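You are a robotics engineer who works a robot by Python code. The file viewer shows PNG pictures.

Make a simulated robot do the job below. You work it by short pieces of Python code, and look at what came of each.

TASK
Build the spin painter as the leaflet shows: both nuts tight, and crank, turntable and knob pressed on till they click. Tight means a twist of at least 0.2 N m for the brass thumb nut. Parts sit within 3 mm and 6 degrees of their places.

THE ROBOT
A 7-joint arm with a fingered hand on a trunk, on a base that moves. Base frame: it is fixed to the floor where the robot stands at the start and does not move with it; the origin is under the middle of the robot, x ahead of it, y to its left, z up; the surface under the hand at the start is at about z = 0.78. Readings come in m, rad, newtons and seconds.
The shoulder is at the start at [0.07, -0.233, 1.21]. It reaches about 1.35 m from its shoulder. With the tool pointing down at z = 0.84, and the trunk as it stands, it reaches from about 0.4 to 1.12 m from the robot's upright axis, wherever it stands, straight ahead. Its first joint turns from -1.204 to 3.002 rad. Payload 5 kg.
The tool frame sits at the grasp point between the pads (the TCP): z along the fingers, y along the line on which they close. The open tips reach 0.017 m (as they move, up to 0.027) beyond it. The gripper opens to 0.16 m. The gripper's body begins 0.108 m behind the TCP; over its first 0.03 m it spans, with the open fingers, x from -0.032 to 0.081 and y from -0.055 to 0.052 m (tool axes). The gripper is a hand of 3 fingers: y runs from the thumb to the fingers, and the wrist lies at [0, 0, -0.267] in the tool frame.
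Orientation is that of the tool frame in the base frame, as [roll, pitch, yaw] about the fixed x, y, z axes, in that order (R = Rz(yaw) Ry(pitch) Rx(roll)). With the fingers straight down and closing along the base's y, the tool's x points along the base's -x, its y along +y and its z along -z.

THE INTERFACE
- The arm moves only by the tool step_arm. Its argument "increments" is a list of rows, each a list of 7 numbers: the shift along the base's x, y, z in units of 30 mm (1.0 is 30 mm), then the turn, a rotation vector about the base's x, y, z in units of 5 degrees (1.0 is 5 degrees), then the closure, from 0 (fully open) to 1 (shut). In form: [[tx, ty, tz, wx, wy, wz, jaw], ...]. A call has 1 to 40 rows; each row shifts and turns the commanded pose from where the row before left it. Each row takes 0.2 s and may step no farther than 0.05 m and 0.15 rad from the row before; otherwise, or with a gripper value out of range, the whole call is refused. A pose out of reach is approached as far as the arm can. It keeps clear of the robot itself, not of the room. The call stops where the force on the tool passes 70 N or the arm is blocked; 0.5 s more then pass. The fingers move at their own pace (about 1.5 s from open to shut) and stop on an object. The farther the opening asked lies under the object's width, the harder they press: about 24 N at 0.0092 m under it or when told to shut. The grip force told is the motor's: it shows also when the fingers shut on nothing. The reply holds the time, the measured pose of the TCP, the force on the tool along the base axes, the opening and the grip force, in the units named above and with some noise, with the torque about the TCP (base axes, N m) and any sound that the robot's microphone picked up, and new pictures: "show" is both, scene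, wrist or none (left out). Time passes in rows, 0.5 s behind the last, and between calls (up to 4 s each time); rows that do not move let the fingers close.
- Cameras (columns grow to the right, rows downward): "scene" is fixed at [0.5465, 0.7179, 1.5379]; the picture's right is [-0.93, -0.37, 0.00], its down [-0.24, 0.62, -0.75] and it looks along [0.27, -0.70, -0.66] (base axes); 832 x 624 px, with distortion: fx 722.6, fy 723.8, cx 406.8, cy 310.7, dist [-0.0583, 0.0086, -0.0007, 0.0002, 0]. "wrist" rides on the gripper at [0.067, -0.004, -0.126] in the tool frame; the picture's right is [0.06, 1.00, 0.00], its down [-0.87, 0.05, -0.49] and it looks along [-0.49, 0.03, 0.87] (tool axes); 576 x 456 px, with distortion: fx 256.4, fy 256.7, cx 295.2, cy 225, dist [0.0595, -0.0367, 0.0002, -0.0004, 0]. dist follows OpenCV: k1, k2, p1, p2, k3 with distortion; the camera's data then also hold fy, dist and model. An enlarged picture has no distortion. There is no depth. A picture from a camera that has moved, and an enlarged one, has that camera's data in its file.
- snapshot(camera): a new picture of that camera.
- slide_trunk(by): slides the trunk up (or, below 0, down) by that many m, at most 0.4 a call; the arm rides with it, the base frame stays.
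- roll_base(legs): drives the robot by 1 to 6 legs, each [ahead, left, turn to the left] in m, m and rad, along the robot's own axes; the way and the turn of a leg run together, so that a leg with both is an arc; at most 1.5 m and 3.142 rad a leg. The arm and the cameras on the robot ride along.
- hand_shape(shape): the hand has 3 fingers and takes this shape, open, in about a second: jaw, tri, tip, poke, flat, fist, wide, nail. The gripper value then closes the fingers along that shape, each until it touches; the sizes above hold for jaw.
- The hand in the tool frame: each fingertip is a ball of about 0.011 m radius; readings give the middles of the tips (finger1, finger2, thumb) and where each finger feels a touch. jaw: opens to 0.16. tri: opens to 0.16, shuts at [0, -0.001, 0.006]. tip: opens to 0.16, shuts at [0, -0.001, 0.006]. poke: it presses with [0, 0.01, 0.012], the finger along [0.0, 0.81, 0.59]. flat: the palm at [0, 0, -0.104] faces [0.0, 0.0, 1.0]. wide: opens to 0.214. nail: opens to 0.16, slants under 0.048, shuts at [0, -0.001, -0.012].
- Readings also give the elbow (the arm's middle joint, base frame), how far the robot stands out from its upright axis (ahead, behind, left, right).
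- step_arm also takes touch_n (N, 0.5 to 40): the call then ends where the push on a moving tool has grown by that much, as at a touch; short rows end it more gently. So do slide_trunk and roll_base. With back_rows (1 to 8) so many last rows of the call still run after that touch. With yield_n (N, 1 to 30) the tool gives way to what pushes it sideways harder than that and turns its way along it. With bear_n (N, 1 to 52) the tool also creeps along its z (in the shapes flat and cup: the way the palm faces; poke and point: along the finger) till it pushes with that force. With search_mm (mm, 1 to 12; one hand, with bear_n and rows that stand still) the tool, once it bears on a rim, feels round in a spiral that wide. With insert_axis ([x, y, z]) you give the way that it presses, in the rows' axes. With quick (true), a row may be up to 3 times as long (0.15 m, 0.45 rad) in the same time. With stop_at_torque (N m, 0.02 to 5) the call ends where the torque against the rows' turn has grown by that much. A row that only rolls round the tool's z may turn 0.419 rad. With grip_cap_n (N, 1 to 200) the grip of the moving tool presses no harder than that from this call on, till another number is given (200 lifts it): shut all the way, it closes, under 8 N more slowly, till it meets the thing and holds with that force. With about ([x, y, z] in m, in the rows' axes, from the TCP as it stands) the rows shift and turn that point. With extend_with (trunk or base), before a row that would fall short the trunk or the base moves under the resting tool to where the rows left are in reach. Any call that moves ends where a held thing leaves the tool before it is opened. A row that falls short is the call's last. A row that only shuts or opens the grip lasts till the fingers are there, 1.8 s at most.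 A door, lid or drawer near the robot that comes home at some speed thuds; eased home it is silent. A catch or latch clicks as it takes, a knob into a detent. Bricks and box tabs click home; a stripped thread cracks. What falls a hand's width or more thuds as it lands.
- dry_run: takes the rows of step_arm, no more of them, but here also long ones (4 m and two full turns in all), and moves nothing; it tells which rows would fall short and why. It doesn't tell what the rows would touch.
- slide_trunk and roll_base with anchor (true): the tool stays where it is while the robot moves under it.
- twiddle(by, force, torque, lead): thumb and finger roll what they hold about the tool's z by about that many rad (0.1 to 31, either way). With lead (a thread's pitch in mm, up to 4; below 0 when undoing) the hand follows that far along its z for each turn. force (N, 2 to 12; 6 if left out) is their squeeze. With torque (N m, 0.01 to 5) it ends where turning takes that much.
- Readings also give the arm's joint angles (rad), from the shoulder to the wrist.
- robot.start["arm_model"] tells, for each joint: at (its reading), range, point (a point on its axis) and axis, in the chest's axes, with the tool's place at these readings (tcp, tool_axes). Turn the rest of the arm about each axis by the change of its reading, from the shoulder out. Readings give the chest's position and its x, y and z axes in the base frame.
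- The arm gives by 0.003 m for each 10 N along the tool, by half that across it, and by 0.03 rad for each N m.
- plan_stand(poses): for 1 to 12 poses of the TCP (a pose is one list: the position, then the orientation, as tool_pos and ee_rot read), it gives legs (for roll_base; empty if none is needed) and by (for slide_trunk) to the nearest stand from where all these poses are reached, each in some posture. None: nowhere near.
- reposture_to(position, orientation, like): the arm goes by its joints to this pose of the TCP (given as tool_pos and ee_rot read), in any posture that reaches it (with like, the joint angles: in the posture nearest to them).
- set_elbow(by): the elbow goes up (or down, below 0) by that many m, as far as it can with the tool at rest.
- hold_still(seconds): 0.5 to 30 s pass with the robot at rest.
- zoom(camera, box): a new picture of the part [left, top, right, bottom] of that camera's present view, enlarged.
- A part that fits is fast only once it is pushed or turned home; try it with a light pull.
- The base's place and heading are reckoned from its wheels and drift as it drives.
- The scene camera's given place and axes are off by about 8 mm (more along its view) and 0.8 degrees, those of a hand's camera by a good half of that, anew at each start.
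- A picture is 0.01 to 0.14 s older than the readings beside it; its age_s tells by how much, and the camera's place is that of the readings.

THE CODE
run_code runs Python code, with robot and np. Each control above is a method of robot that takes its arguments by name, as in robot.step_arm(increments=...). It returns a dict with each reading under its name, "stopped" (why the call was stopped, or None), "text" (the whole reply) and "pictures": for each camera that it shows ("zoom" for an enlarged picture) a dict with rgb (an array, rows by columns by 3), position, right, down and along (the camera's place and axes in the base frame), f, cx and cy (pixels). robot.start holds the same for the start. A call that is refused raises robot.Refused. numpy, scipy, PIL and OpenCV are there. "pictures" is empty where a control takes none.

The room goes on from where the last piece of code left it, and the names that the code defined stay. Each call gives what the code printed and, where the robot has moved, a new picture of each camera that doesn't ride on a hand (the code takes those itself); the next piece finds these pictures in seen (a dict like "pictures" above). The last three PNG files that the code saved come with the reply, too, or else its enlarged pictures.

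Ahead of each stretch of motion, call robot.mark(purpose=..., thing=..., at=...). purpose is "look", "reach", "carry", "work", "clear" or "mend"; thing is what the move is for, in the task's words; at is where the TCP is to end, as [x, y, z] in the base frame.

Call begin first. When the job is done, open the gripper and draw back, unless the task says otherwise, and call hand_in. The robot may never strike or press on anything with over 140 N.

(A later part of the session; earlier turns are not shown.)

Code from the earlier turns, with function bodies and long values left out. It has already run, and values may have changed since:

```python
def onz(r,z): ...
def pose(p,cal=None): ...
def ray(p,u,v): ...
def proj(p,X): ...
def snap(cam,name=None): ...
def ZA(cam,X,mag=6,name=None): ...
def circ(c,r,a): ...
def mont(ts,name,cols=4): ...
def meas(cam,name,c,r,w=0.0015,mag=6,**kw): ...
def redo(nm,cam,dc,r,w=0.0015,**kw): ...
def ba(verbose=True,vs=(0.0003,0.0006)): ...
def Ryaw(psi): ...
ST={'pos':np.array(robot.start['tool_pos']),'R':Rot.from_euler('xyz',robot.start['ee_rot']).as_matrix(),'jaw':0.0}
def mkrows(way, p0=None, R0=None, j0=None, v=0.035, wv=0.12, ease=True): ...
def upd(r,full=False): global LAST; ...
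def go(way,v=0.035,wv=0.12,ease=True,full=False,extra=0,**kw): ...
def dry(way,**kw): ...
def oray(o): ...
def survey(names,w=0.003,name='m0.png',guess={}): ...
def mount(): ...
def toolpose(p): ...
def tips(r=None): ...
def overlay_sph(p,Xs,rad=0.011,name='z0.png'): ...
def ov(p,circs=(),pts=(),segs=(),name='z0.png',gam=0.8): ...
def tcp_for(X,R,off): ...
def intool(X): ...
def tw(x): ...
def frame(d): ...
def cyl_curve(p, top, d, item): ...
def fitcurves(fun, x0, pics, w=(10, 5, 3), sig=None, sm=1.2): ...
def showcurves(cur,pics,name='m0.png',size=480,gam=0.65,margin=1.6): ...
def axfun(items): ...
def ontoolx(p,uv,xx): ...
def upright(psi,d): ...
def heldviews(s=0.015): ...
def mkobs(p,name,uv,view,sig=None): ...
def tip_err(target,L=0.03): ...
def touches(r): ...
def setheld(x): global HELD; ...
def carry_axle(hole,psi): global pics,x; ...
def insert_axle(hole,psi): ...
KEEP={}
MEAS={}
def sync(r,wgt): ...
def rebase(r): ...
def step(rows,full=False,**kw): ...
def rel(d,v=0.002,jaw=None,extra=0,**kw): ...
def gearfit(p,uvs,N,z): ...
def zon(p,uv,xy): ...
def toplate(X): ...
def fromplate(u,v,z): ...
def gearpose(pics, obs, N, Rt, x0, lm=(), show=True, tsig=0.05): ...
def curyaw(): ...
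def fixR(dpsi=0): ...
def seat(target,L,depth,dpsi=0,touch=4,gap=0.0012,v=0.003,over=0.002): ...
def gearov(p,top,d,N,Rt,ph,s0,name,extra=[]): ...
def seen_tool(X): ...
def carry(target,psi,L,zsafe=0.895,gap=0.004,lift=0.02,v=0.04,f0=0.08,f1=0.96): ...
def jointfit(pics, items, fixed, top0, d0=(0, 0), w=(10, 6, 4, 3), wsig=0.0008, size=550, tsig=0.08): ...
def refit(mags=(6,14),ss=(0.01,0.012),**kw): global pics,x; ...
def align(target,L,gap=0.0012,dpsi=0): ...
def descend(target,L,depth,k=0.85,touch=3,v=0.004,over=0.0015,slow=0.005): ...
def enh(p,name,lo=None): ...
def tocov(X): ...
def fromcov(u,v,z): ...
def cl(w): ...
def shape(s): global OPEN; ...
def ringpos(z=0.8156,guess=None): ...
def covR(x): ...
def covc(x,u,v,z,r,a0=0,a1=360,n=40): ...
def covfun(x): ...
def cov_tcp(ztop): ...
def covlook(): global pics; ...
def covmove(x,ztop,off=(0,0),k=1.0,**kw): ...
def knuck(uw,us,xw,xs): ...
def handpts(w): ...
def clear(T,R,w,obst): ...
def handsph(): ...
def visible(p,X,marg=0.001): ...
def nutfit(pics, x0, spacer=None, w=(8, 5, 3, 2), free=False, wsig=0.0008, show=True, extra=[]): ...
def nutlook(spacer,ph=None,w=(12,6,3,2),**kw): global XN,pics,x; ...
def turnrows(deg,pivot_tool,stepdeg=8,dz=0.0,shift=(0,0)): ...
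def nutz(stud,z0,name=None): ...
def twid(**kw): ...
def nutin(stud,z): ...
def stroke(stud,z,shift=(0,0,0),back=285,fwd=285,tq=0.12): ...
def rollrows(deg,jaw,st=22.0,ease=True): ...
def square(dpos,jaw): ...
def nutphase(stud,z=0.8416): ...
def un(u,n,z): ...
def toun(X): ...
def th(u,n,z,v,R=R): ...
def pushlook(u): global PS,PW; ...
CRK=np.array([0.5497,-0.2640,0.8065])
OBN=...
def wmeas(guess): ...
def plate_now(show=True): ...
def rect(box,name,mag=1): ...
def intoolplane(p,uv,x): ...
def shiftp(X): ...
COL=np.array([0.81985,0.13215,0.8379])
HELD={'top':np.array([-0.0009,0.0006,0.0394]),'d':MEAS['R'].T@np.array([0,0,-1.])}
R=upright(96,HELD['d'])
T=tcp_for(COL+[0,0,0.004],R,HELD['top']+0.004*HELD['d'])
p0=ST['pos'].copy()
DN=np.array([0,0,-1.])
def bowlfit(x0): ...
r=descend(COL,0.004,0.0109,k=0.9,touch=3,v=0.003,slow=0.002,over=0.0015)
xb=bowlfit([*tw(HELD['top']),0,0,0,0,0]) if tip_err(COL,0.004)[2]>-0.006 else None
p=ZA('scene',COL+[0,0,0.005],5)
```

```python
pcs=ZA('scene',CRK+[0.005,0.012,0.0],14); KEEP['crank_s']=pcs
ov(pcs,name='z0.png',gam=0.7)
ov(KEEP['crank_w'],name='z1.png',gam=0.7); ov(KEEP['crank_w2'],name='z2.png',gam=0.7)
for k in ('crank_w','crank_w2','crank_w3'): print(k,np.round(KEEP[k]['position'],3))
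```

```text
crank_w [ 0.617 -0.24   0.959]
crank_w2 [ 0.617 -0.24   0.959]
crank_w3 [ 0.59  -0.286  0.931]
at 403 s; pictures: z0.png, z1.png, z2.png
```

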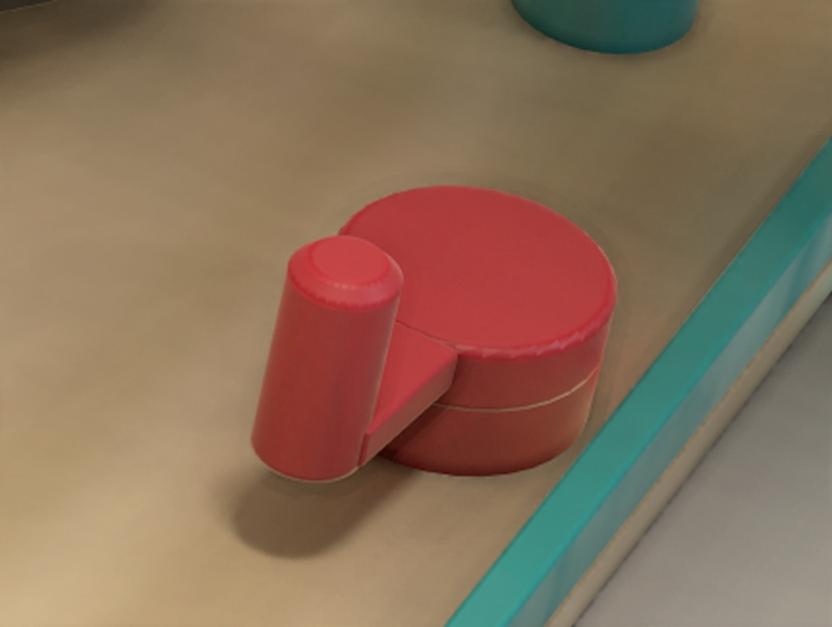

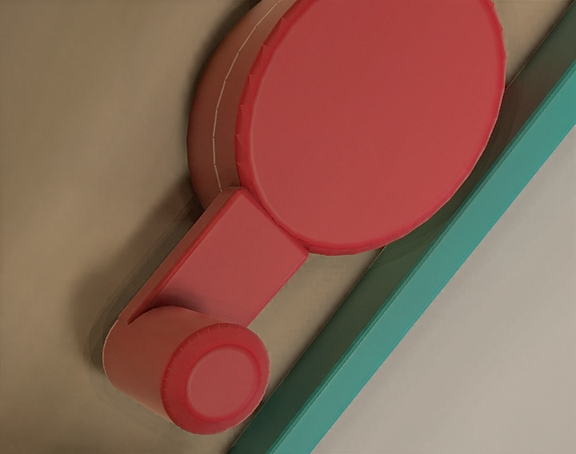

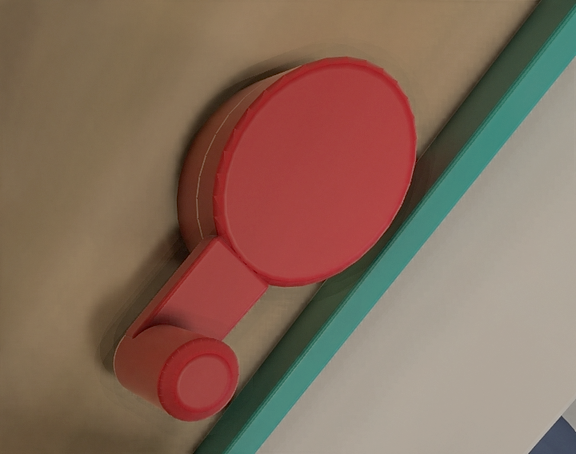

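```python
def crankcurves(p,top,d,az,g,mask=True):
    # g: Rcap,seam depth,Rring,total height,arm length,handle r,handle shoulder height,handle flat r,handle top height
    d=d/np.linalg.norm(d); e=np.array([np.cos(az),np.sin(az),0]); e-=d*(e@d); e/=np.linalg.norm(e); n=np.cross(-d,e)
    o=pose(p)[0]; v=o-top; va=np.arctan2(v@n,v@e); out=[]
    def arc(c,r,a0,a1):
        a=np.linspace(a0,a1,max(8,int(abs(a1-a0)/0.12))); return c+r*(np.cos(a)[:,None]*e+np.sin(a)[:,None]*n)
    H=top+g[4]*e
    out+=[arc(top+0.0007*d,g[0]-0.0002,va+np.pi-1.45,va+np.pi+1.45),arc(top+g[1]*d,g[0]-0.0003,va-1.2,va+1.2),arc(top+g[3]*d,g[2],va-1.1,va+1.1)]
    vh=np.arctan2((o-H)@n,(o-H)@e)
    out+=[arc(H-g[8]*d,g[7],0,6.2),arc(H+0.006*d,g[5],vh-1.0,vh+1.0)]
    for s in(-1,1): out.append(cyl_curve(p,H,d,('side',s,-0.018,-0.002,g[5])))
    return out,(top,H,d,e,n)
def crankvis(p,X,geo,g,hand=True):
    top,H,d,e,n=geo; o=pose(p)[0]; t=np.linspace(0.0015,0.05,60); v=o-X; v/=np.linalg.norm(v,axis=1)[:,None]; Q=X[:,None]+t[None,:,None]*v[:,None]-top
    a,b,s=Q@e,Q@n,Q@d; m=0.0004
    ins=((np.hypot(a,b)<g[0]-0.0009)&(s>m)&(s<g[3]))|((np.hypot(a-g[4],b)<g[5]-m)&(s>-g[8])&(s<0.006))|((a>0)&(a<g[4])&(np.abs(b)<g[5])&(s>0)&(s<0.006))
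    ok=~ins.any(1); uv=proj(p,X); Hh,W=p['rgb'].shape[:2]; ok&=(uv[:,0]>5)&(uv[:,0]<W-5)&(uv[:,1]>5)&(uv[:,1]<Hh-5)
    return ok&visible(p,X) if hand else ok
def crankfit(pics,x0,g0,freeg=False,hand=True,w=(12,7,4,3),wsig=0.0003,tsig=0.1,extra=[]):
    # x: top(3), tilt(2), az, wrist offsets 3 per picture, g
    k=len(pics); x=np.r_[x0[:6],np.zeros(3*k),g0]; sel=[]
    for i,p in enumerate(pics):
        cs,geo=crankcurves(p,x[:3],np.r_[x[3:5],-1.],x[5],g0)
        for j,X in enumerate(cs):
            m=crankvis(p,X,geo,g0,hand); idx=np.where(m)[0]
            for seg in np.split(idx,np.where(np.diff(idx)>1)[0]+1):
                if len(seg)>=4: sel.append((i,j,seg))
    def f(x):
        C=[crankcurves(p,x[:3]-x[6+3*i:9+3*i],np.r_[x[3:5],-1.],x[5],x[6+3*k:])[0] for i,p in enumerate(pics)]
        return [(i,C[i][j][np.minimum(s,len(C[i][j])-1)]) for i,j,s in sel]+[(i,cyl_curve(pics[i],np.array(X)-x[6+3*i:9+3*i],DN,it)) for i,X,it in extra]
    sig=np.r_[.01,.01,.01,tsig,tsig,.3,np.concatenate([[wsig if p['cam']=='wrist' else 1e-6]*3 for p in pics]),[0.001 if freeg else 1e-6]*9]
    x,sd,e=fitcurves(f,x,pics,w=w,sig=sig); showcurves(f(x),pics,size=460,margin=1.2)
    print('top',x[:3].round(4),'tilt',x[3:5].round(4),'az',np.degrees(x[5]).round(1),'off',(x[6:6+3*k]*1e3).round(1),'g',(x[6+3*k:]*1e3).round(2),'e',round(e,3),'sd',(sd[:6]*1e3).round(1))
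    return x[:6],x[6+3*k:]
GC=np.array([0.016,0.008,0.0152,0.019,0.036,0.0067,0.020,0.0042,0.0225])
pcs3=[KEEP['crank_s'],KEEP['crank_w2'],KEEP['crank_w3']]
xc,GC=crankfit(pcs3,[*CRK,0,0,np.radians(67.5)],GC,freeg=True,hand=False,w=(18,12,7,4),tsig=1e-5,wsig=0.0005)
xc,GC=crankfit(pcs3,xc,GC,freeg=True,hand=False,w=(14,8,5,3),tsig=1e-5,wsig=0.0005)
```

```text
top [ 0.5497 -0.2638  0.8067] tilt [ 0.0007 -0.0001] az 67.5 off [ 0.  -0.   0.  -0.2  0.5 -0.3 -0.8  0.1 -1.1] g [16.56  8.69 15.53 19.6  35.51  6.47 20.    4.12 21.94] e 0.087 sd [0.  0.5 0.4 1.3 0.1 0. ]
code27:20: RuntimeWarning: invalid value encountered in divide
  q=proj(pics[i],X); t=np.gradient(q,axis=0); t/=np.linalg.norm(t,axis=1)[:,None]; n=np.c_[-t[:,1],t[:,0]]
Traceback (most recent call last):
  File "code161", line 39, in <module>
    xc,GC=crankfit(pcs3,xc,GC,freeg=True,hand=False,w=(14,8,5,3),tsig=1e-5,wsig=0.0005)
          ~~~~~~~~^^^^^^^^^^^^^^^^^^^^^^^^^^^^^^^^^^^^^^^^^^^^^^^^^^^^^^^^^^^^^^^^^^^^^
  File "code161", line 33, in crankfit
    x,sd,e=fitcurves(f,x,pics,w=w,sig=sig); showcurves(f(x),pics,size=460,margin=1.2)
           ~~~~~~~~~^^^^^^^^^^^^^^^^^^^^^^
  File "code27", line 28, in fitcurves
    so=least_squares(res,x,loss='cauchy',f_scale=1.0,x_scale=1e-3); x=so.x
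ValueError: Residuals are not finite in the initial point.
at 403 s; pictures: m0.png
```

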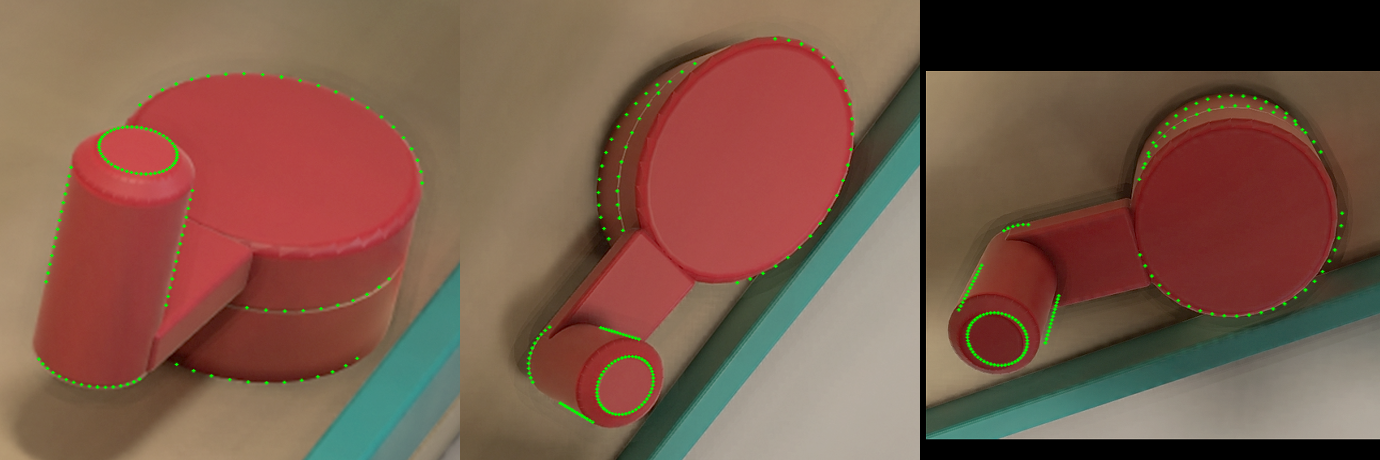

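```python
def crankcurves(p,top,d,az,g,mask=True):
    d=d/np.linalg.norm(d); e=np.array([np.cos(az),np.sin(az),0]); e-=d*(e@d); e/=np.linalg.norm(e); n=np.cross(-d,e)
    o=pose(p)[0]; v=o-top; va=np.arctan2(v@n,v@e); out=[]
    def arc(c,r,a0,a1,N=22):
        a=np.linspace(a0,a1,N); return c+r*(np.cos(a)[:,None]*e+np.sin(a)[:,None]*n)
    H=top+g[4]*e
    out+=[arc(top+0.0007*d,g[0]-0.0002,va+np.pi-1.5,va+np.pi+1.5,28),arc(top+g[1]*d,g[0]-0.0001,va-1.2,va+1.2),arc(top+g[3]*d,g[2],va-1.1,va+1.1)]
    vh=np.arctan2((o-H)@n,(o-H)@e)
    out+=[arc(H-g[6]*d,g[5],vh+np.pi-1.2,vh+np.pi+1.2,12)[[0,1,2,3]],arc(H+0.006*d,g[5],vh-1.0,vh+1.0,12)]
    for s in(-1,1): out.append(cyl_curve(p,H,d,('side',s,-0.018,-0.002,g[5])))
    out[3]=arc(H-g[8]*d,g[7],0,6.0,18)
    return out,(top,H,d,e,n)
GC=np.array([0.0161,0.0082,0.0158,0.019,0.0355,0.0065,0.020,0.0042,0.022])
xc,GC=crankfit(pcs3,[0.5498,-0.2638,0.8066,0,0,np.radians(67.5)],GC,freeg=True,hand=False,w=(14,8,5,3),tsig=1e-5,wsig=0.0005)
xc,GC=crankfit(pcs3,xc,GC,freeg=True,hand=False,w=(8,5,3),tsig=1e-5,wsig=0.0005)
CRK=xc[:3].copy(); ea=np.array([np.cos(xc[5]),np.sin(xc[5]),0])
Rc_=Ryaw(97); push=-Rc_[:,1]*[1,1,0]
def obs_cr(C): return {'wall':('b',un(-0.007,-0.0035,0)[:2],un(0.5,0.002,0)[:2],0.0035,0.799),'handle':('c',C+0.0355*ea,0.0065,0.8287),'arm':('b',C[:2],(C+0.0355*ea)[:2],0.0065,0.8066),'hub':('c',C,0.0162,0.8066),'tt':('c',np.array([0.641,-0.3516]),0.052,0.801),'knob':('c',np.array([0.5427,-0.3495]),0.0114,0.807),'blue':OBN['blue'],'bluetip':OBN['bluetip']}
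pr=lambda D:print({k:(float(v[0]),v[1]) for k,v in D.items()})
A0=tcp_for(np.r_[CRK[:2],0.8184],Rc_,[0,0.004,0]); pr(clear(A0,Rc_,0.036,obs_cr(CRK)))
C1=CRK+0.022*push; A1=tcp_for(np.r_[C1[:2],0.8085],Rc_,[0,0.007,0]); pr(clear(A1,Rc_,0.036,obs_cr(C1))); print(A0,A1,np.linalg.norm((A1-A0)[:2]))
ORG=np.array([0.8459,0.2624,0.8472])
dry([(ST['pos']+[0,0,0.05],None),(A0+[0,0,0.07],Rc_),(A0,Rc_),(A1,Rc_),(A1+[0,0,0.1],Rc_),(np.array([0.7,0,0.92]),Ryaw(13)),(ORG+[0,0,0.06],Ryaw(-72)),(ORG+[0,0,0.005],Ryaw(-72))])
```

```text
top [ 0.5497 -0.2634  0.8071] tilt [0. 0.] az 67.6 off [ 0.  -0.   0.  -0.3  1.  -0.5 -1.2  0.  -1.3] g [16.44  8.66 16.06 19.22 35.58  6.45 20.    4.46 21.98] e 0.064 sd [0.  0.5 0.4 0.  0.  1. ]
top [ 0.5497 -0.2634  0.8071] tilt [0. 0.] az 67.6 off [ 0.  -0.   0.  -0.1  1.  -0.3 -1.2  0.  -1.4] g [16.41  8.69 16.1  19.22 35.63  6.45 20.    4.46 21.87] e 0.063 sd [0.  0.5 0.3 0.  0.  1. ]
{'wall': (0.9, 1), 'handle': (16.6, 0), 'arm': (11.9, 0), 'hub': (3.4, 1), 'tt': (46.5, 0), 'knob': (48.0, 1), 'blue': (52.9, 0), 'bluetip': (47.6, 0)}
{'wall': (2.9, 2), 'handle': (18.1, 0), 'arm': (9.2, 2), 'hub': (-0.3, 1), 'tt': (37.0, 0), 'knob': (47.4, 1), 'blue': (32.9, 0), 'bluetip': (28.9, 0)}
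[ 0.55368894 -0.26290994  0.8184    ] [ 0.5785026  -0.25986321  0.8085    ] 0.025000000000000012
every row is in reach
fingertips at the last pose, as now bent (base frame): [[0.919, 0.302, 0.846], [0.928, 0.273, 0.846], [0.768, 0.237, 0.847]]
at 403 s; pictures: scene, m0.png
```

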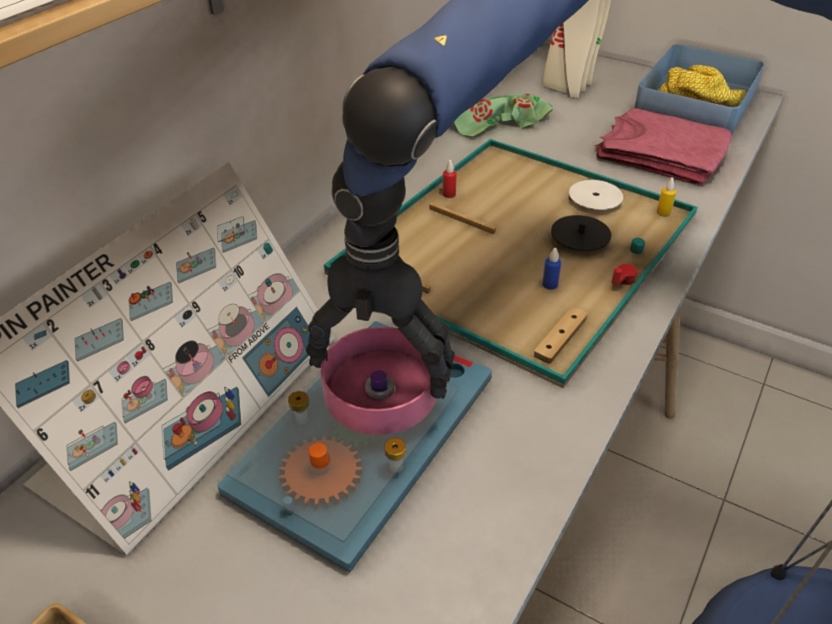

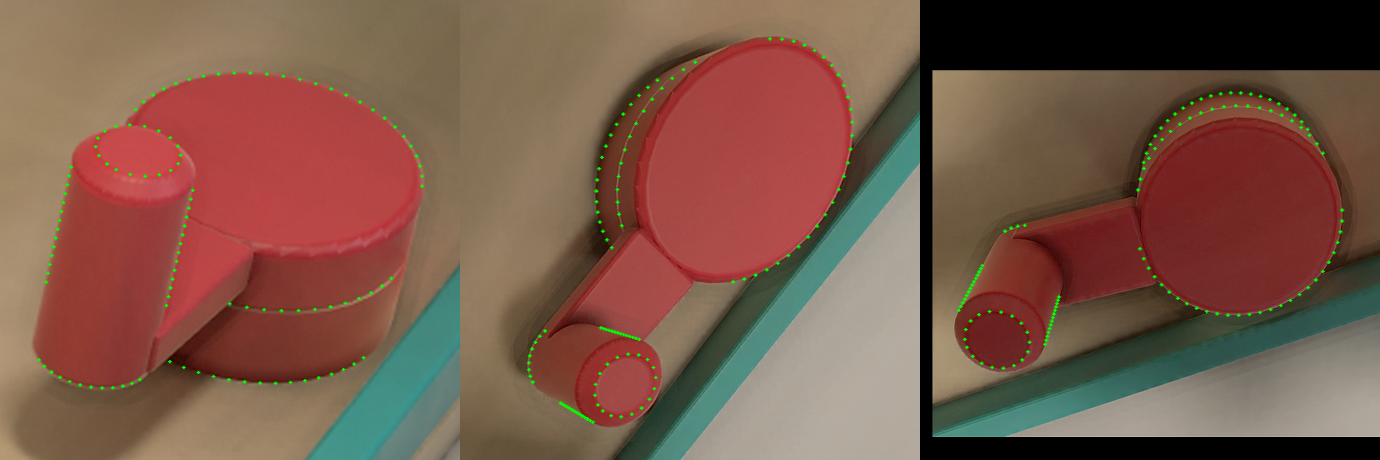

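```python
p0=ST['pos'].copy()
robot.mark(purpose='clear',thing='pink bowl',at=[float(v) for v in p0+[0,0,0.035]])
step([[0,0,0,0,0,0,0.0]])
robot.mark(purpose='reach',thing='red crank',at=[float(v) for v in A0])
r=go([(p0+[0,0,0.022],None,0.0,0.012),(p0+[-0.012,-0.018,0.045],None,0.0,0.025),(np.r_[(p0+0.7*(A0-p0))[:2],0.90],Rc_,cl(0.037)),(np.r_[(p0+0.98*(A0-p0))[:2],0.878],Rc_,cl(0.037),0.03),(A0+[0,0,0.03],Rc_,None,0.018),(A0+[0,0,0.012],Rc_,None,0.01)],v=0.045,extra=1)
print(r['fingertips'])
pics=[ZA('scene',CRK+[0.005,0.012,0.0],12),ZA('wrist',CRK+[0.005,0.012,0.005],3)]
xc,_=crankfit(pics,xc,GC,w=(20,12,7,4),tsig=1e-5,wsig=0.0008)
print('in tool',intool(xc[:3]).round(4))
ov(pics[1],name='z1.png')
```

```text
t 404.4 pos [0.8187 0.1318 0.87  ] yaw/tilt [96.32 -0.3  -0.21] F [1.1, -1.2, 0.2] T [-0.03, -0.02, -0.02] w 0.1599 g 0.0 stop None
   | mean force: [-0.28, 0.18, -0.11]
   | joints allow a turn about the tool's z of: [3.316, -2.967]
   err mm [-0.2  0.7 -0.4] mrad [ 0.7 -1.4  3.8] est [0.8195 0.131  0.8704]
t 408.7 pos [ 0.5536 -0.261   0.8333] yaw/tilt [96.86  0.23 -0.13] F [0.4, 0.4, 0.7] T [-0.01, 0.01, 0.0] w 0.0367 g 0.0 stop None
   | joints allow a turn about the tool's z of: [3.316, -2.618]
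   err mm [-0.2  1.9  2.4] mrad [-2.1  3.6 -1.3] est [ 0.5536 -0.2618  0.8321]
[[0.0143, 0.0299, 0.0073], [-0.0153, 0.0297, 0.0067], [-0.0009, -0.031, 0.0055]]
top [ 0.5499 -0.2645  0.8061] tilt [0. 0.] az 68.0 off [ 0.   0.   0.  -0.1 -0.5 -3. ] g [16.41  8.69 16.1  19.22 35.63  6.45 20.    4.46 21.87] e 0.091 sd [0.  0.9 0.7 0.  0.  1.3]
in tool [0.0022 0.004  0.0259]
at 409 s; pictures: scene, m0.png, z1.png
```

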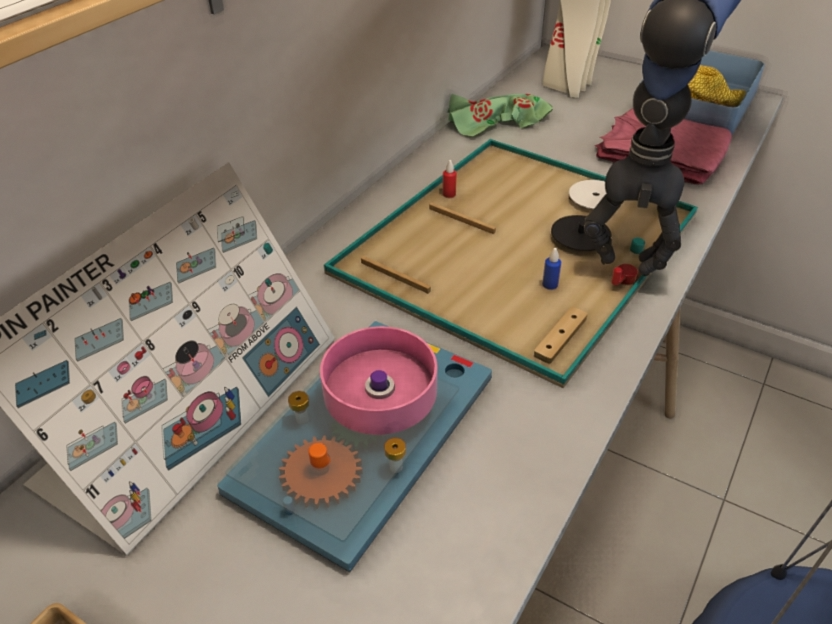

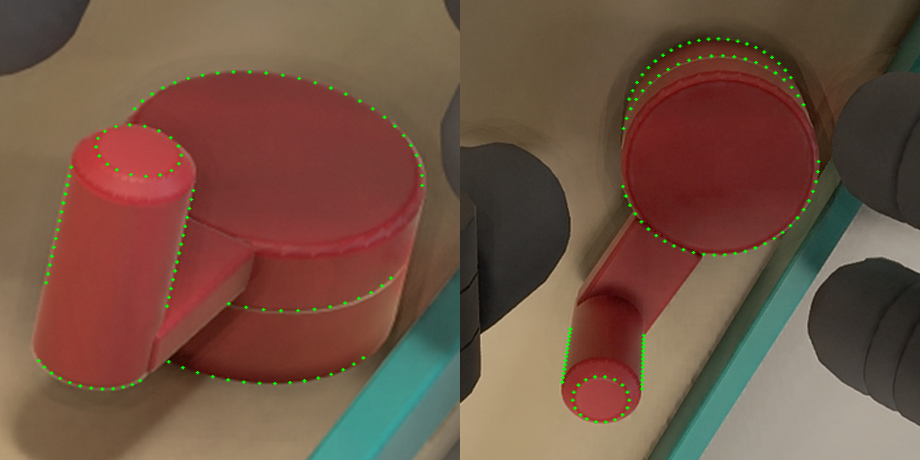

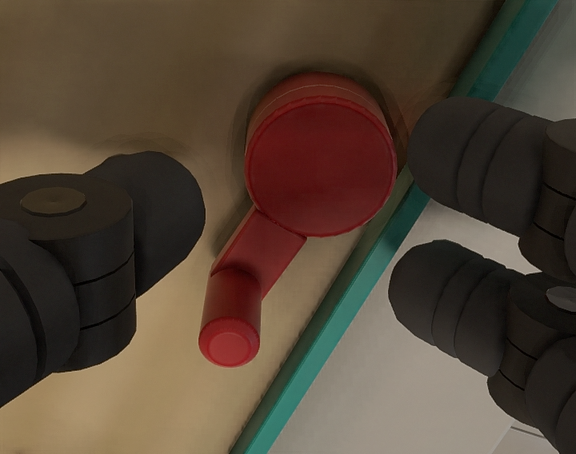

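```python
d=ST['R']@np.array([0.002,0.0,0]); q0=ST['pos']+[d[0],d[1],0]; dz=ST['pos'][2]-0.8316
Z_=lambda q,z:np.r_[q[:2],z+dz]
robot.mark(purpose='reach',thing='red crank: draw it off the wall and grip its hub',at=[float(v) for v in A1])
r=go([(q0-[0,0,0.005],Rc_,None,0.005),(Z_(q0,0.8187),None,None,0.004),(Z_(q0+0.017*push,0.8187),None,None,0.004),(Z_(q0+0.026*push,0.8135),None,None,0.004),(Z_(q0+0.027*push,0.8088),None,None,0.003)],ease=False,touch_n=3); print(touches(r))
ZA('wrist',C1+[0.005,0.012,0.005],3,'z1.png'); ZA('scene',C1+[0.005,0.012,0.0],9,'z2.png')
```

```text
t 411.5 pos [ 0.581  -0.2626  0.8094] yaw/tilt [96.83  0.11 -0.13] F [0.3, 0.7, -0.9] T [-0.03, 0.0, 0.03] w 0.0371 g 0.0 stop None
   | joints allow a turn about the tool's z of: [3.316, -2.618]
   err mm [ 0.2 -0.4  1.5] mrad [-3.6  4.2 -3.4] est [ 0.5808 -0.261   0.8093]
[None, None, None]
at 412 s; pictures: scene, z1.png, z2.png
```

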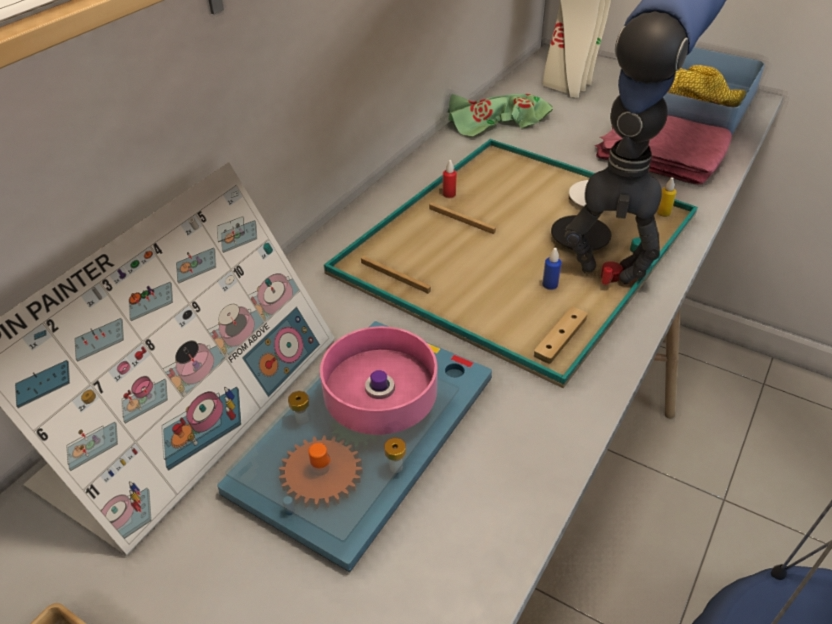

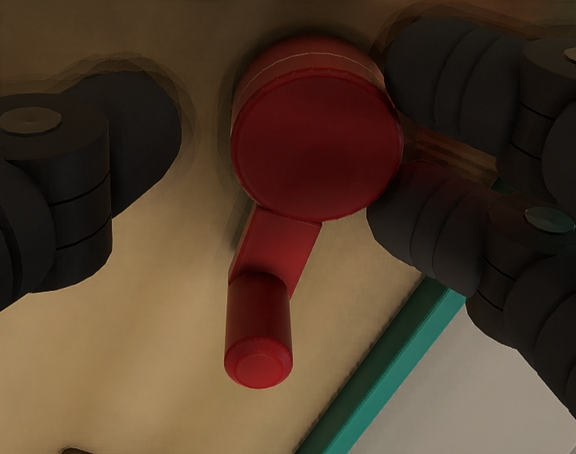

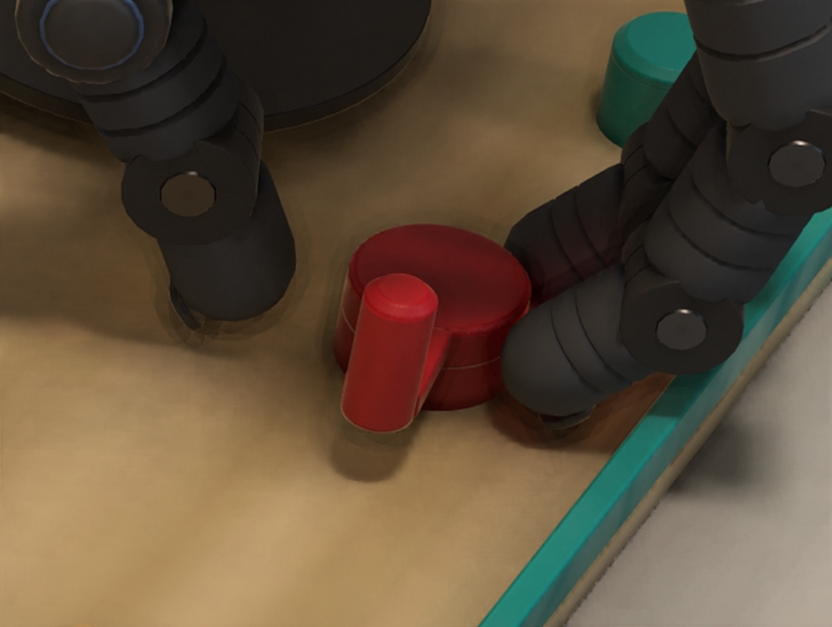

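```python
pics=[ZA('scene',C1+[0.003,0.012,0.0],12),ZA('wrist',C1+[0.003,0.012,0.005],3)]
xg=[*onz(ray(pics[0],*proj(pics[0],tw([0,0.0075,0.002]))),0.8067),0,0,np.radians(79)]
xc,_=crankfit(pics,xg,GC,w=(30,20,12,7,4),tsig=1e-5,wsig=0.0008); xc,_=crankfit(pics,xc,GC,w=(12,7,4),tsig=1e-5,wsig=0.0008)
print('in tool',intool(xc[:3]).round(4)); yf=curyaw()+(-101.2-np.degrees(xc[5])); print('final yaw',yf)
dry([(ST['pos']+[0,0,0.1],None),(np.array([0.7,0,0.92]),Ryaw(10)),(ORG+[0,0,0.06],Ryaw(yf-3)),(ORG+[0,0,0.005],Ryaw(yf-3))])
```

```text
top [ 0.5736 -0.2634  0.8057] tilt [ 0. -0.] az 82.3 off [ 0.  -0.   0.  -0.5  0.5 -2.4] g [16.41  8.69 16.1  19.22 35.63  6.45 20.    4.46 21.87] e 0.1 sd [0.  0.8 0.6 0.  0.  1.2]
top [ 0.5736 -0.2633  0.8058] tilt [ 0. -0.] az 82.3 off [ 0.  -0.   0.  -0.6  0.6 -2.3] g [16.41  8.69 16.1  19.22 35.63  6.45 20.    4.46 21.87] e 0.096 sd [0.  0.8 0.6 0.  0.  1.2]
in tool [0.0014 0.0074 0.0035]
final yaw -86.55355519281328
every row is in reach
fingertips at the last pose, as now bent (base frame): [[0.876, 0.277, 0.845], [0.876, 0.247, 0.845], [0.816, 0.261, 0.847]]
at 412 s; pictures: scene, m0.png
```

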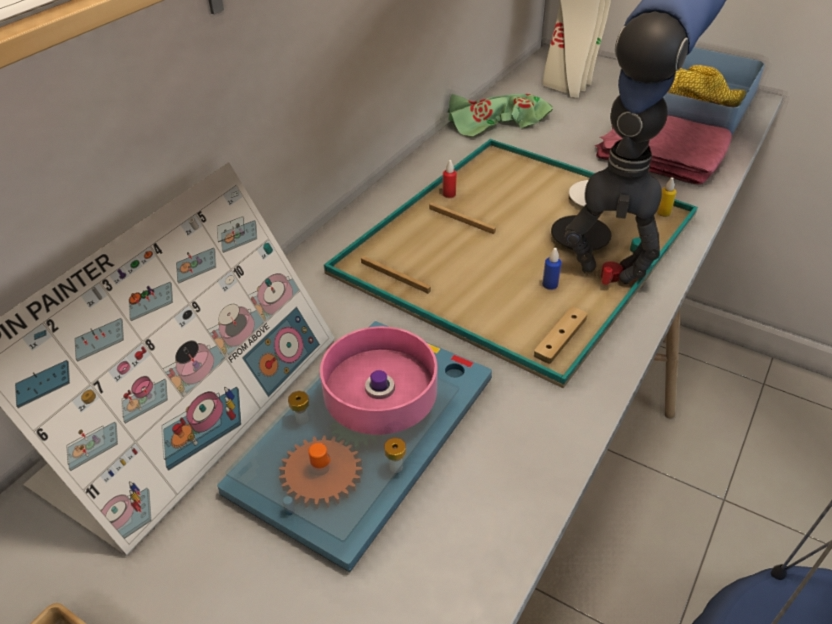

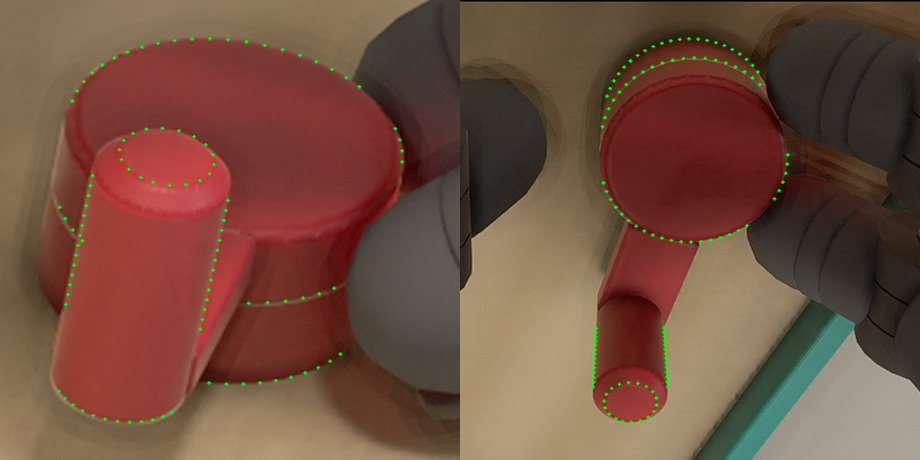

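```python
r=step([[0,0,0,0,0,0,1.0]],grip_cap_n=24); print(r['fingertips'],touches(r))
C2=tw([0.0005,0.004,0.002])
pics=[ZA('scene',C2+[0.003,0.012,0.0],12),ZA('wrist',C2+[0.003,0.012,0.005],3)]
xg=[C2[0],C2[1],0.8062,0,0,xc[5]]
xc,_=crankfit(pics,xg,GC,w=(30,20,12,7,4),wsig=0.0008); xc,_=crankfit(pics,xc,GC,w=(12,7,4),wsig=0.0008)
setheld(xc); AZT=np.degrees(xc[5])-curyaw(); print(AZT)
```

```text
t 412.7 pos [ 0.5811 -0.2627  0.8093] yaw/tilt [96.81  0.11 -0.13] F [0.4, -0.1, -0.5] T [0.02, -0.02, -0.01] w 0.0241 g 24.4 stop None
   | mean force: [-0.23, 0.09, 0.2]
   | touch: [[0.0101, 0.0143, 0.006], [-0.0104, 0.0141, 0.0058], [-0.0001, -0.0149, 0.0034]]
   | joints allow a turn about the tool's z of: [3.316, -2.618]
   err mm [ 0.4 -0.4  1.5] mrad [-3.5  4.1 -3.7] est [ 0.5809 -0.2614  0.8092]
[[0.0145, 0.0201, 0.0052], [-0.015, 0.0213, 0.006], [0.0004, -0.0237, 0.0036]] [[0.0101, 0.0143, 0.006], [-0.0104, 0.0141, 0.0058], [-0.0001, -0.0149, 0.0034]]
top [ 0.5795 -0.2623  0.8065] tilt [ 0.0201 -0.0019] az 83.6 off [-0.  -0.   0.   0.   0.8 -2.6] g [16.41  8.69 16.1  19.22 35.63  6.45 20.    4.46 21.87] e 0.08 sd [0.1 1.3 1.  3.4 1.4 2.4]
top [ 0.5797 -0.2603  0.808 ] tilt [0.0164 0.0013] az 84.0 off [ 0.  -0.   0.  -0.   2.7 -0.7] g [16.41  8.69 16.1  19.22 35.63  6.45 20.    4.46 21.87] e 0.092 sd [0.1 1.3 1.  3.4 1.3 2.2]
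held [-0.0013  0.0011  0.0013] [-0.    -0.018  1.   ]
-12.901226440831792
at 413 s; pictures: scene, m0.png
```

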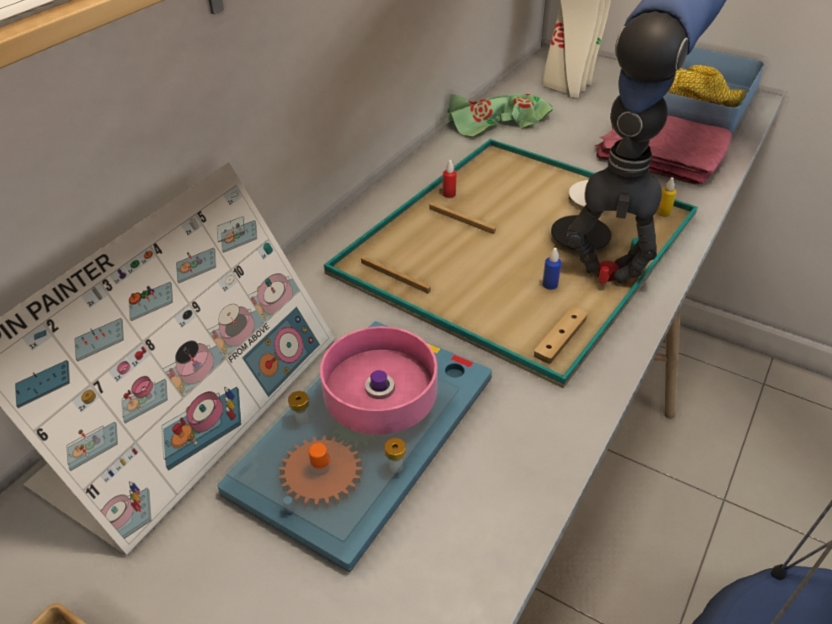

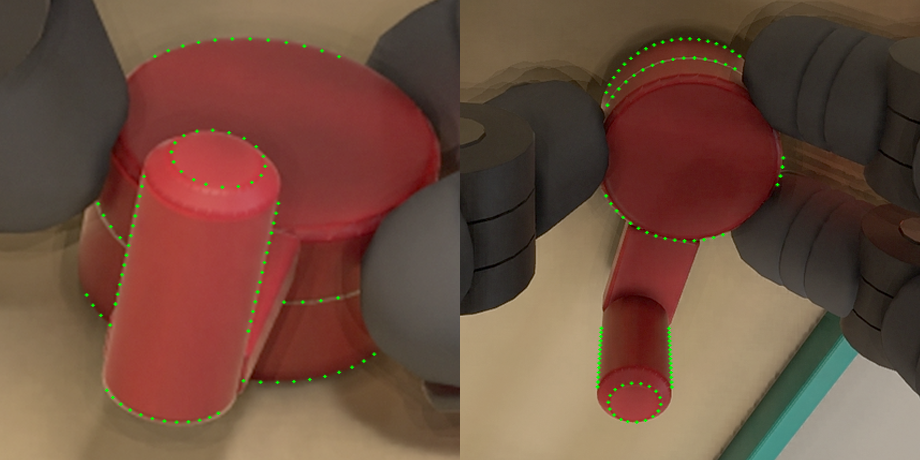

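```python
pics_grip=pics
def fit_fixz(pics,x0,g0):
    k=len(pics); x=np.r_[x0[:6],np.zeros(3*k),g0]; sel=[]
    for i,p in enumerate(pics):
        cs,geo=crankcurves(p,x[:3],np.r_[x[3:5],-1.],x[5],g0)
        for j,X in enumerate(cs):
            idx=np.where(crankvis(p,X,geo,g0,True))[0]
            for seg in np.split(idx,np.where(np.diff(idx)>1)[0]+1):
                if len(seg)>=4: sel.append((i,j,seg))
    def f(x):
        C=[crankcurves(p,x[:3]-x[6+3*i:9+3*i],np.r_[x[3:5],-1.],x[5],x[6+3*k:])[0] for i,p in enumerate(pics)]
        return [(i,C[i][j][s]) for i,j,s in sel]
    sig=np.r_[.01,.01,1e-5,.01,.01,.3,[1e-6]*3,[0.0003]*3,[0.0004]*9]
    x,sd,e=fitcurves(f,x,pics,w=(10,6,4,3),sig=sig); print(x[:3].round(4),x[3:5].round(4),np.degrees(x[5]).round(1),(x[9:12]*1e3).round(1),(x[12:]*1e3).round(2),e); return x
xx=fit_fixz(pics,[0.5795,-0.2621,0.8068,0.016,0,np.radians(83.8)],GC); GC2=xx[12:].copy()
tp,tR=toolpose(pics[1]); HELD={'top':tR.T@(xx[:3]-xx[9:12]-tp),'d':tR.T@np.array([xx[3],xx[4],-1.])}; HELD['d']/=np.linalg.norm(HELD['d']); print(HELD)
CRH={k:v.copy() for k,v in HELD.items()}; AZT=np.degrees(xx[5])-curyaw()
R=upright(-86,HELD['d']); T=tcp_for(ORG+[0,0,0.004],R,HELD['top']+0.0192*HELD['d']); p0=ST['pos'].copy()
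robot.mark(purpose='carry',thing='red crank',at=[float(v) for v in T-[0,0,0.014]])
r=go([(p0+[0,0,0.015],None,None,0.01),(p0+[0,0.004,0.05],Ryaw(92),None,0.022),(np.r_[(p0+0.2*(T-p0))[:2],0.90],Ryaw(62)),(np.r_[(p0+0.55*(T-p0))[:2],0.918],Ryaw(-5)),(np.r_[(p0+0.95*(T-p0))[:2],0.912],upright(-80,HELD['d'])),(T+[0,0,0.014],R,None,0.018),(T,R,None,0.009)],v=0.04,wv=0.135,extra=1)
print(touches(r)); ZA('wrist',ORG+[0,0,0.01],3,'z1.png'); ZA('scene',ORG+[0,0,0.012],9,'z2.png')
```

```text
[ 0.5798 -0.2623  0.8068] [0.0064 0.0204] 84.5 [ 0.3  0.  -0.2] [16.49  8.94 16.4  19.28 36.91  6.52 20.    4.72 21.29] 0.056137600248713476
{'top': array([-0.00054235,  0.00159249,  0.00229419]), 'd': array([-0.02146147, -0.01092383,  0.99971   ])}
t 419.3 pos [0.8445 0.2619 0.8702] yaw/tilt [-85.9   -0.28   1.53] F [-1.1, 0.0, -0.4] T [-0.01, -0.03, 0.02] w 0.0241 g 24.1 stop None
   | touch: [[0.0095, 0.0137, 0.006], [-0.0098, 0.0151, 0.0057], [-0.0002, -0.0147, 0.0038]]
   | joints allow a turn about the tool's z of: [0.349, -6.283]
   err mm [ 0.6 -0.5 -0.6] mrad [ 6.7  1.3 -0.4] est [0.8446 0.2622 0.8713]
[[0.0095, 0.0137, 0.006], [-0.0098, 0.0151, 0.0057], [-0.0002, -0.0147, 0.0038]]
at 419 s; pictures: scene, z1.png, z2.png
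```

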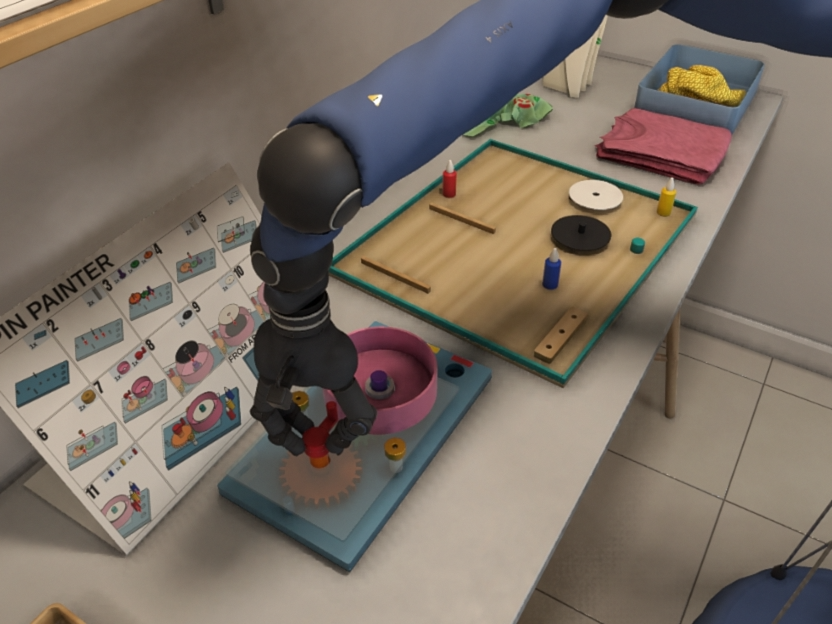

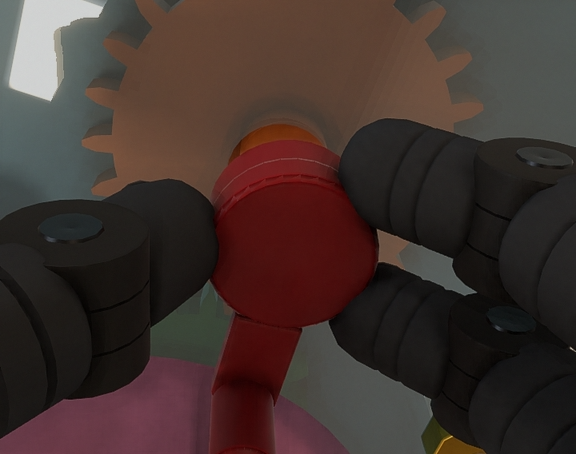

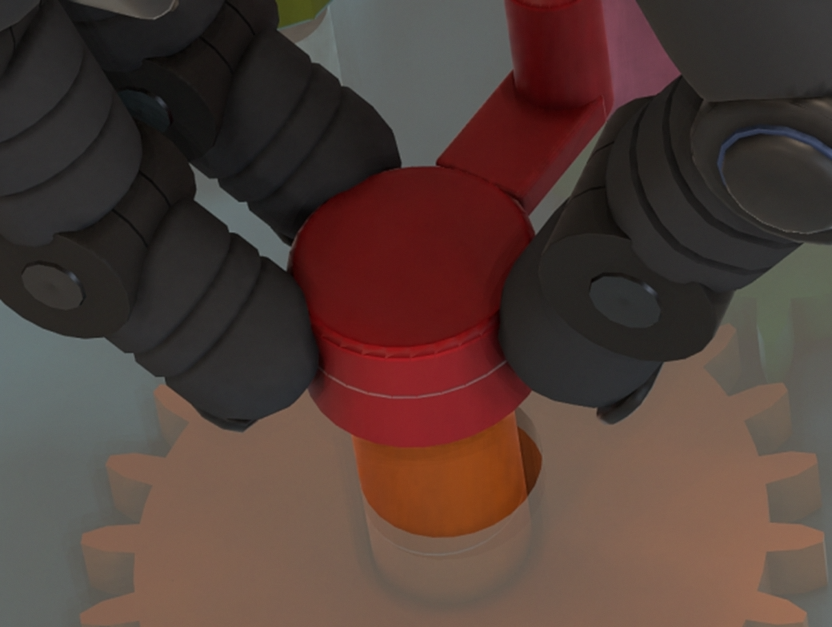

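```python
po=KEEP['org_s']
# shaft axis and the gear's top face from the earlier free view
def fs(x):
    top=np.r_[x[:2],0.8472]; d=np.array([x[2],x[3],-1.])
    return [(0,cyl_curve(po,top,d,('side',s,0.003,0.017,x[4]))) for s in(-1,1)]+[(0,cyl_curve(po,top,d,('rim',x[5],x[4],20,160))),(0,cyl_curve(po,top,d,('rim',0.0007,x[4]-0.0004,200,340))),(0,cyl_curve(po,top,d,('rim',x[6],x[4],30,150)))]
xs,sd,e=fitcurves(fs,[0.8459,0.2624,0,0,0.0108,0.0285,0.0368],[po],w=(8,5,3),sig=np.array([.002,.002,.003,.003,.001,.003,.003])); print(xs.round(4),e); showcurves(fs(xs),[po],name='z0.png',size=600)
def cranklook(x0=None,w=(14,8,5,3)):
    top=tw(HELD['top']); d=ST['R']@HELD['d']; az=np.radians(curyaw()+AZT)
    pics=[ZA('scene',top+[0,-0.008,-0.002],8.5),ZA('wrist',top+[0,-0.006,0],2.8)]
    return pics,np.array([*top,*(d[:2]/-d[2]),az])
pics,xg=cranklook()
xc,_=crankfit(pics,xg,GC2,w=(20,12,7,4),wsig=0.0003); xc,_=crankfit(pics,xc,GC2,w=(8,5,3),wsig=0.0003)
ov(ZA('wrist',ORG-[0,0,0.02],6),[(np.r_[xs[:2],0.8472-xs[5]],xs[4]),(np.r_[xs[:2],0.8472-xs[6]],xs[4])],name='z2.png',gam=0.6)
```

```text
[ 0.8457  0.263   0.0001 -0.017   0.0109  0.026   0.037 ] 0.055827755221827535
top [0.8463 0.2607 0.8694] tilt [-0.0167  0.0478] az -97.1 off [-0.   0.  -0.   0.1 -0.1  1.6] g [16.49  8.94 16.4  19.28 36.91  6.52 20.    4.72 21.29] e 0.09 sd [0.2 0.3 0.4 4.8 4.  3.2]
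top [0.847  0.2598 0.8679] tilt [-0.0194  0.0481] az -97.3 off [-0.   0.  -0.   0.7 -1.   0.2] g [16.49  8.94 16.4  19.28 36.91  6.52 20.    4.72 21.29] e 0.072 sd [0.3 0.4 0.6 3.8 3.6 2.8]
at 419 s; pictures: z0.png, m0.png, z2.png
```

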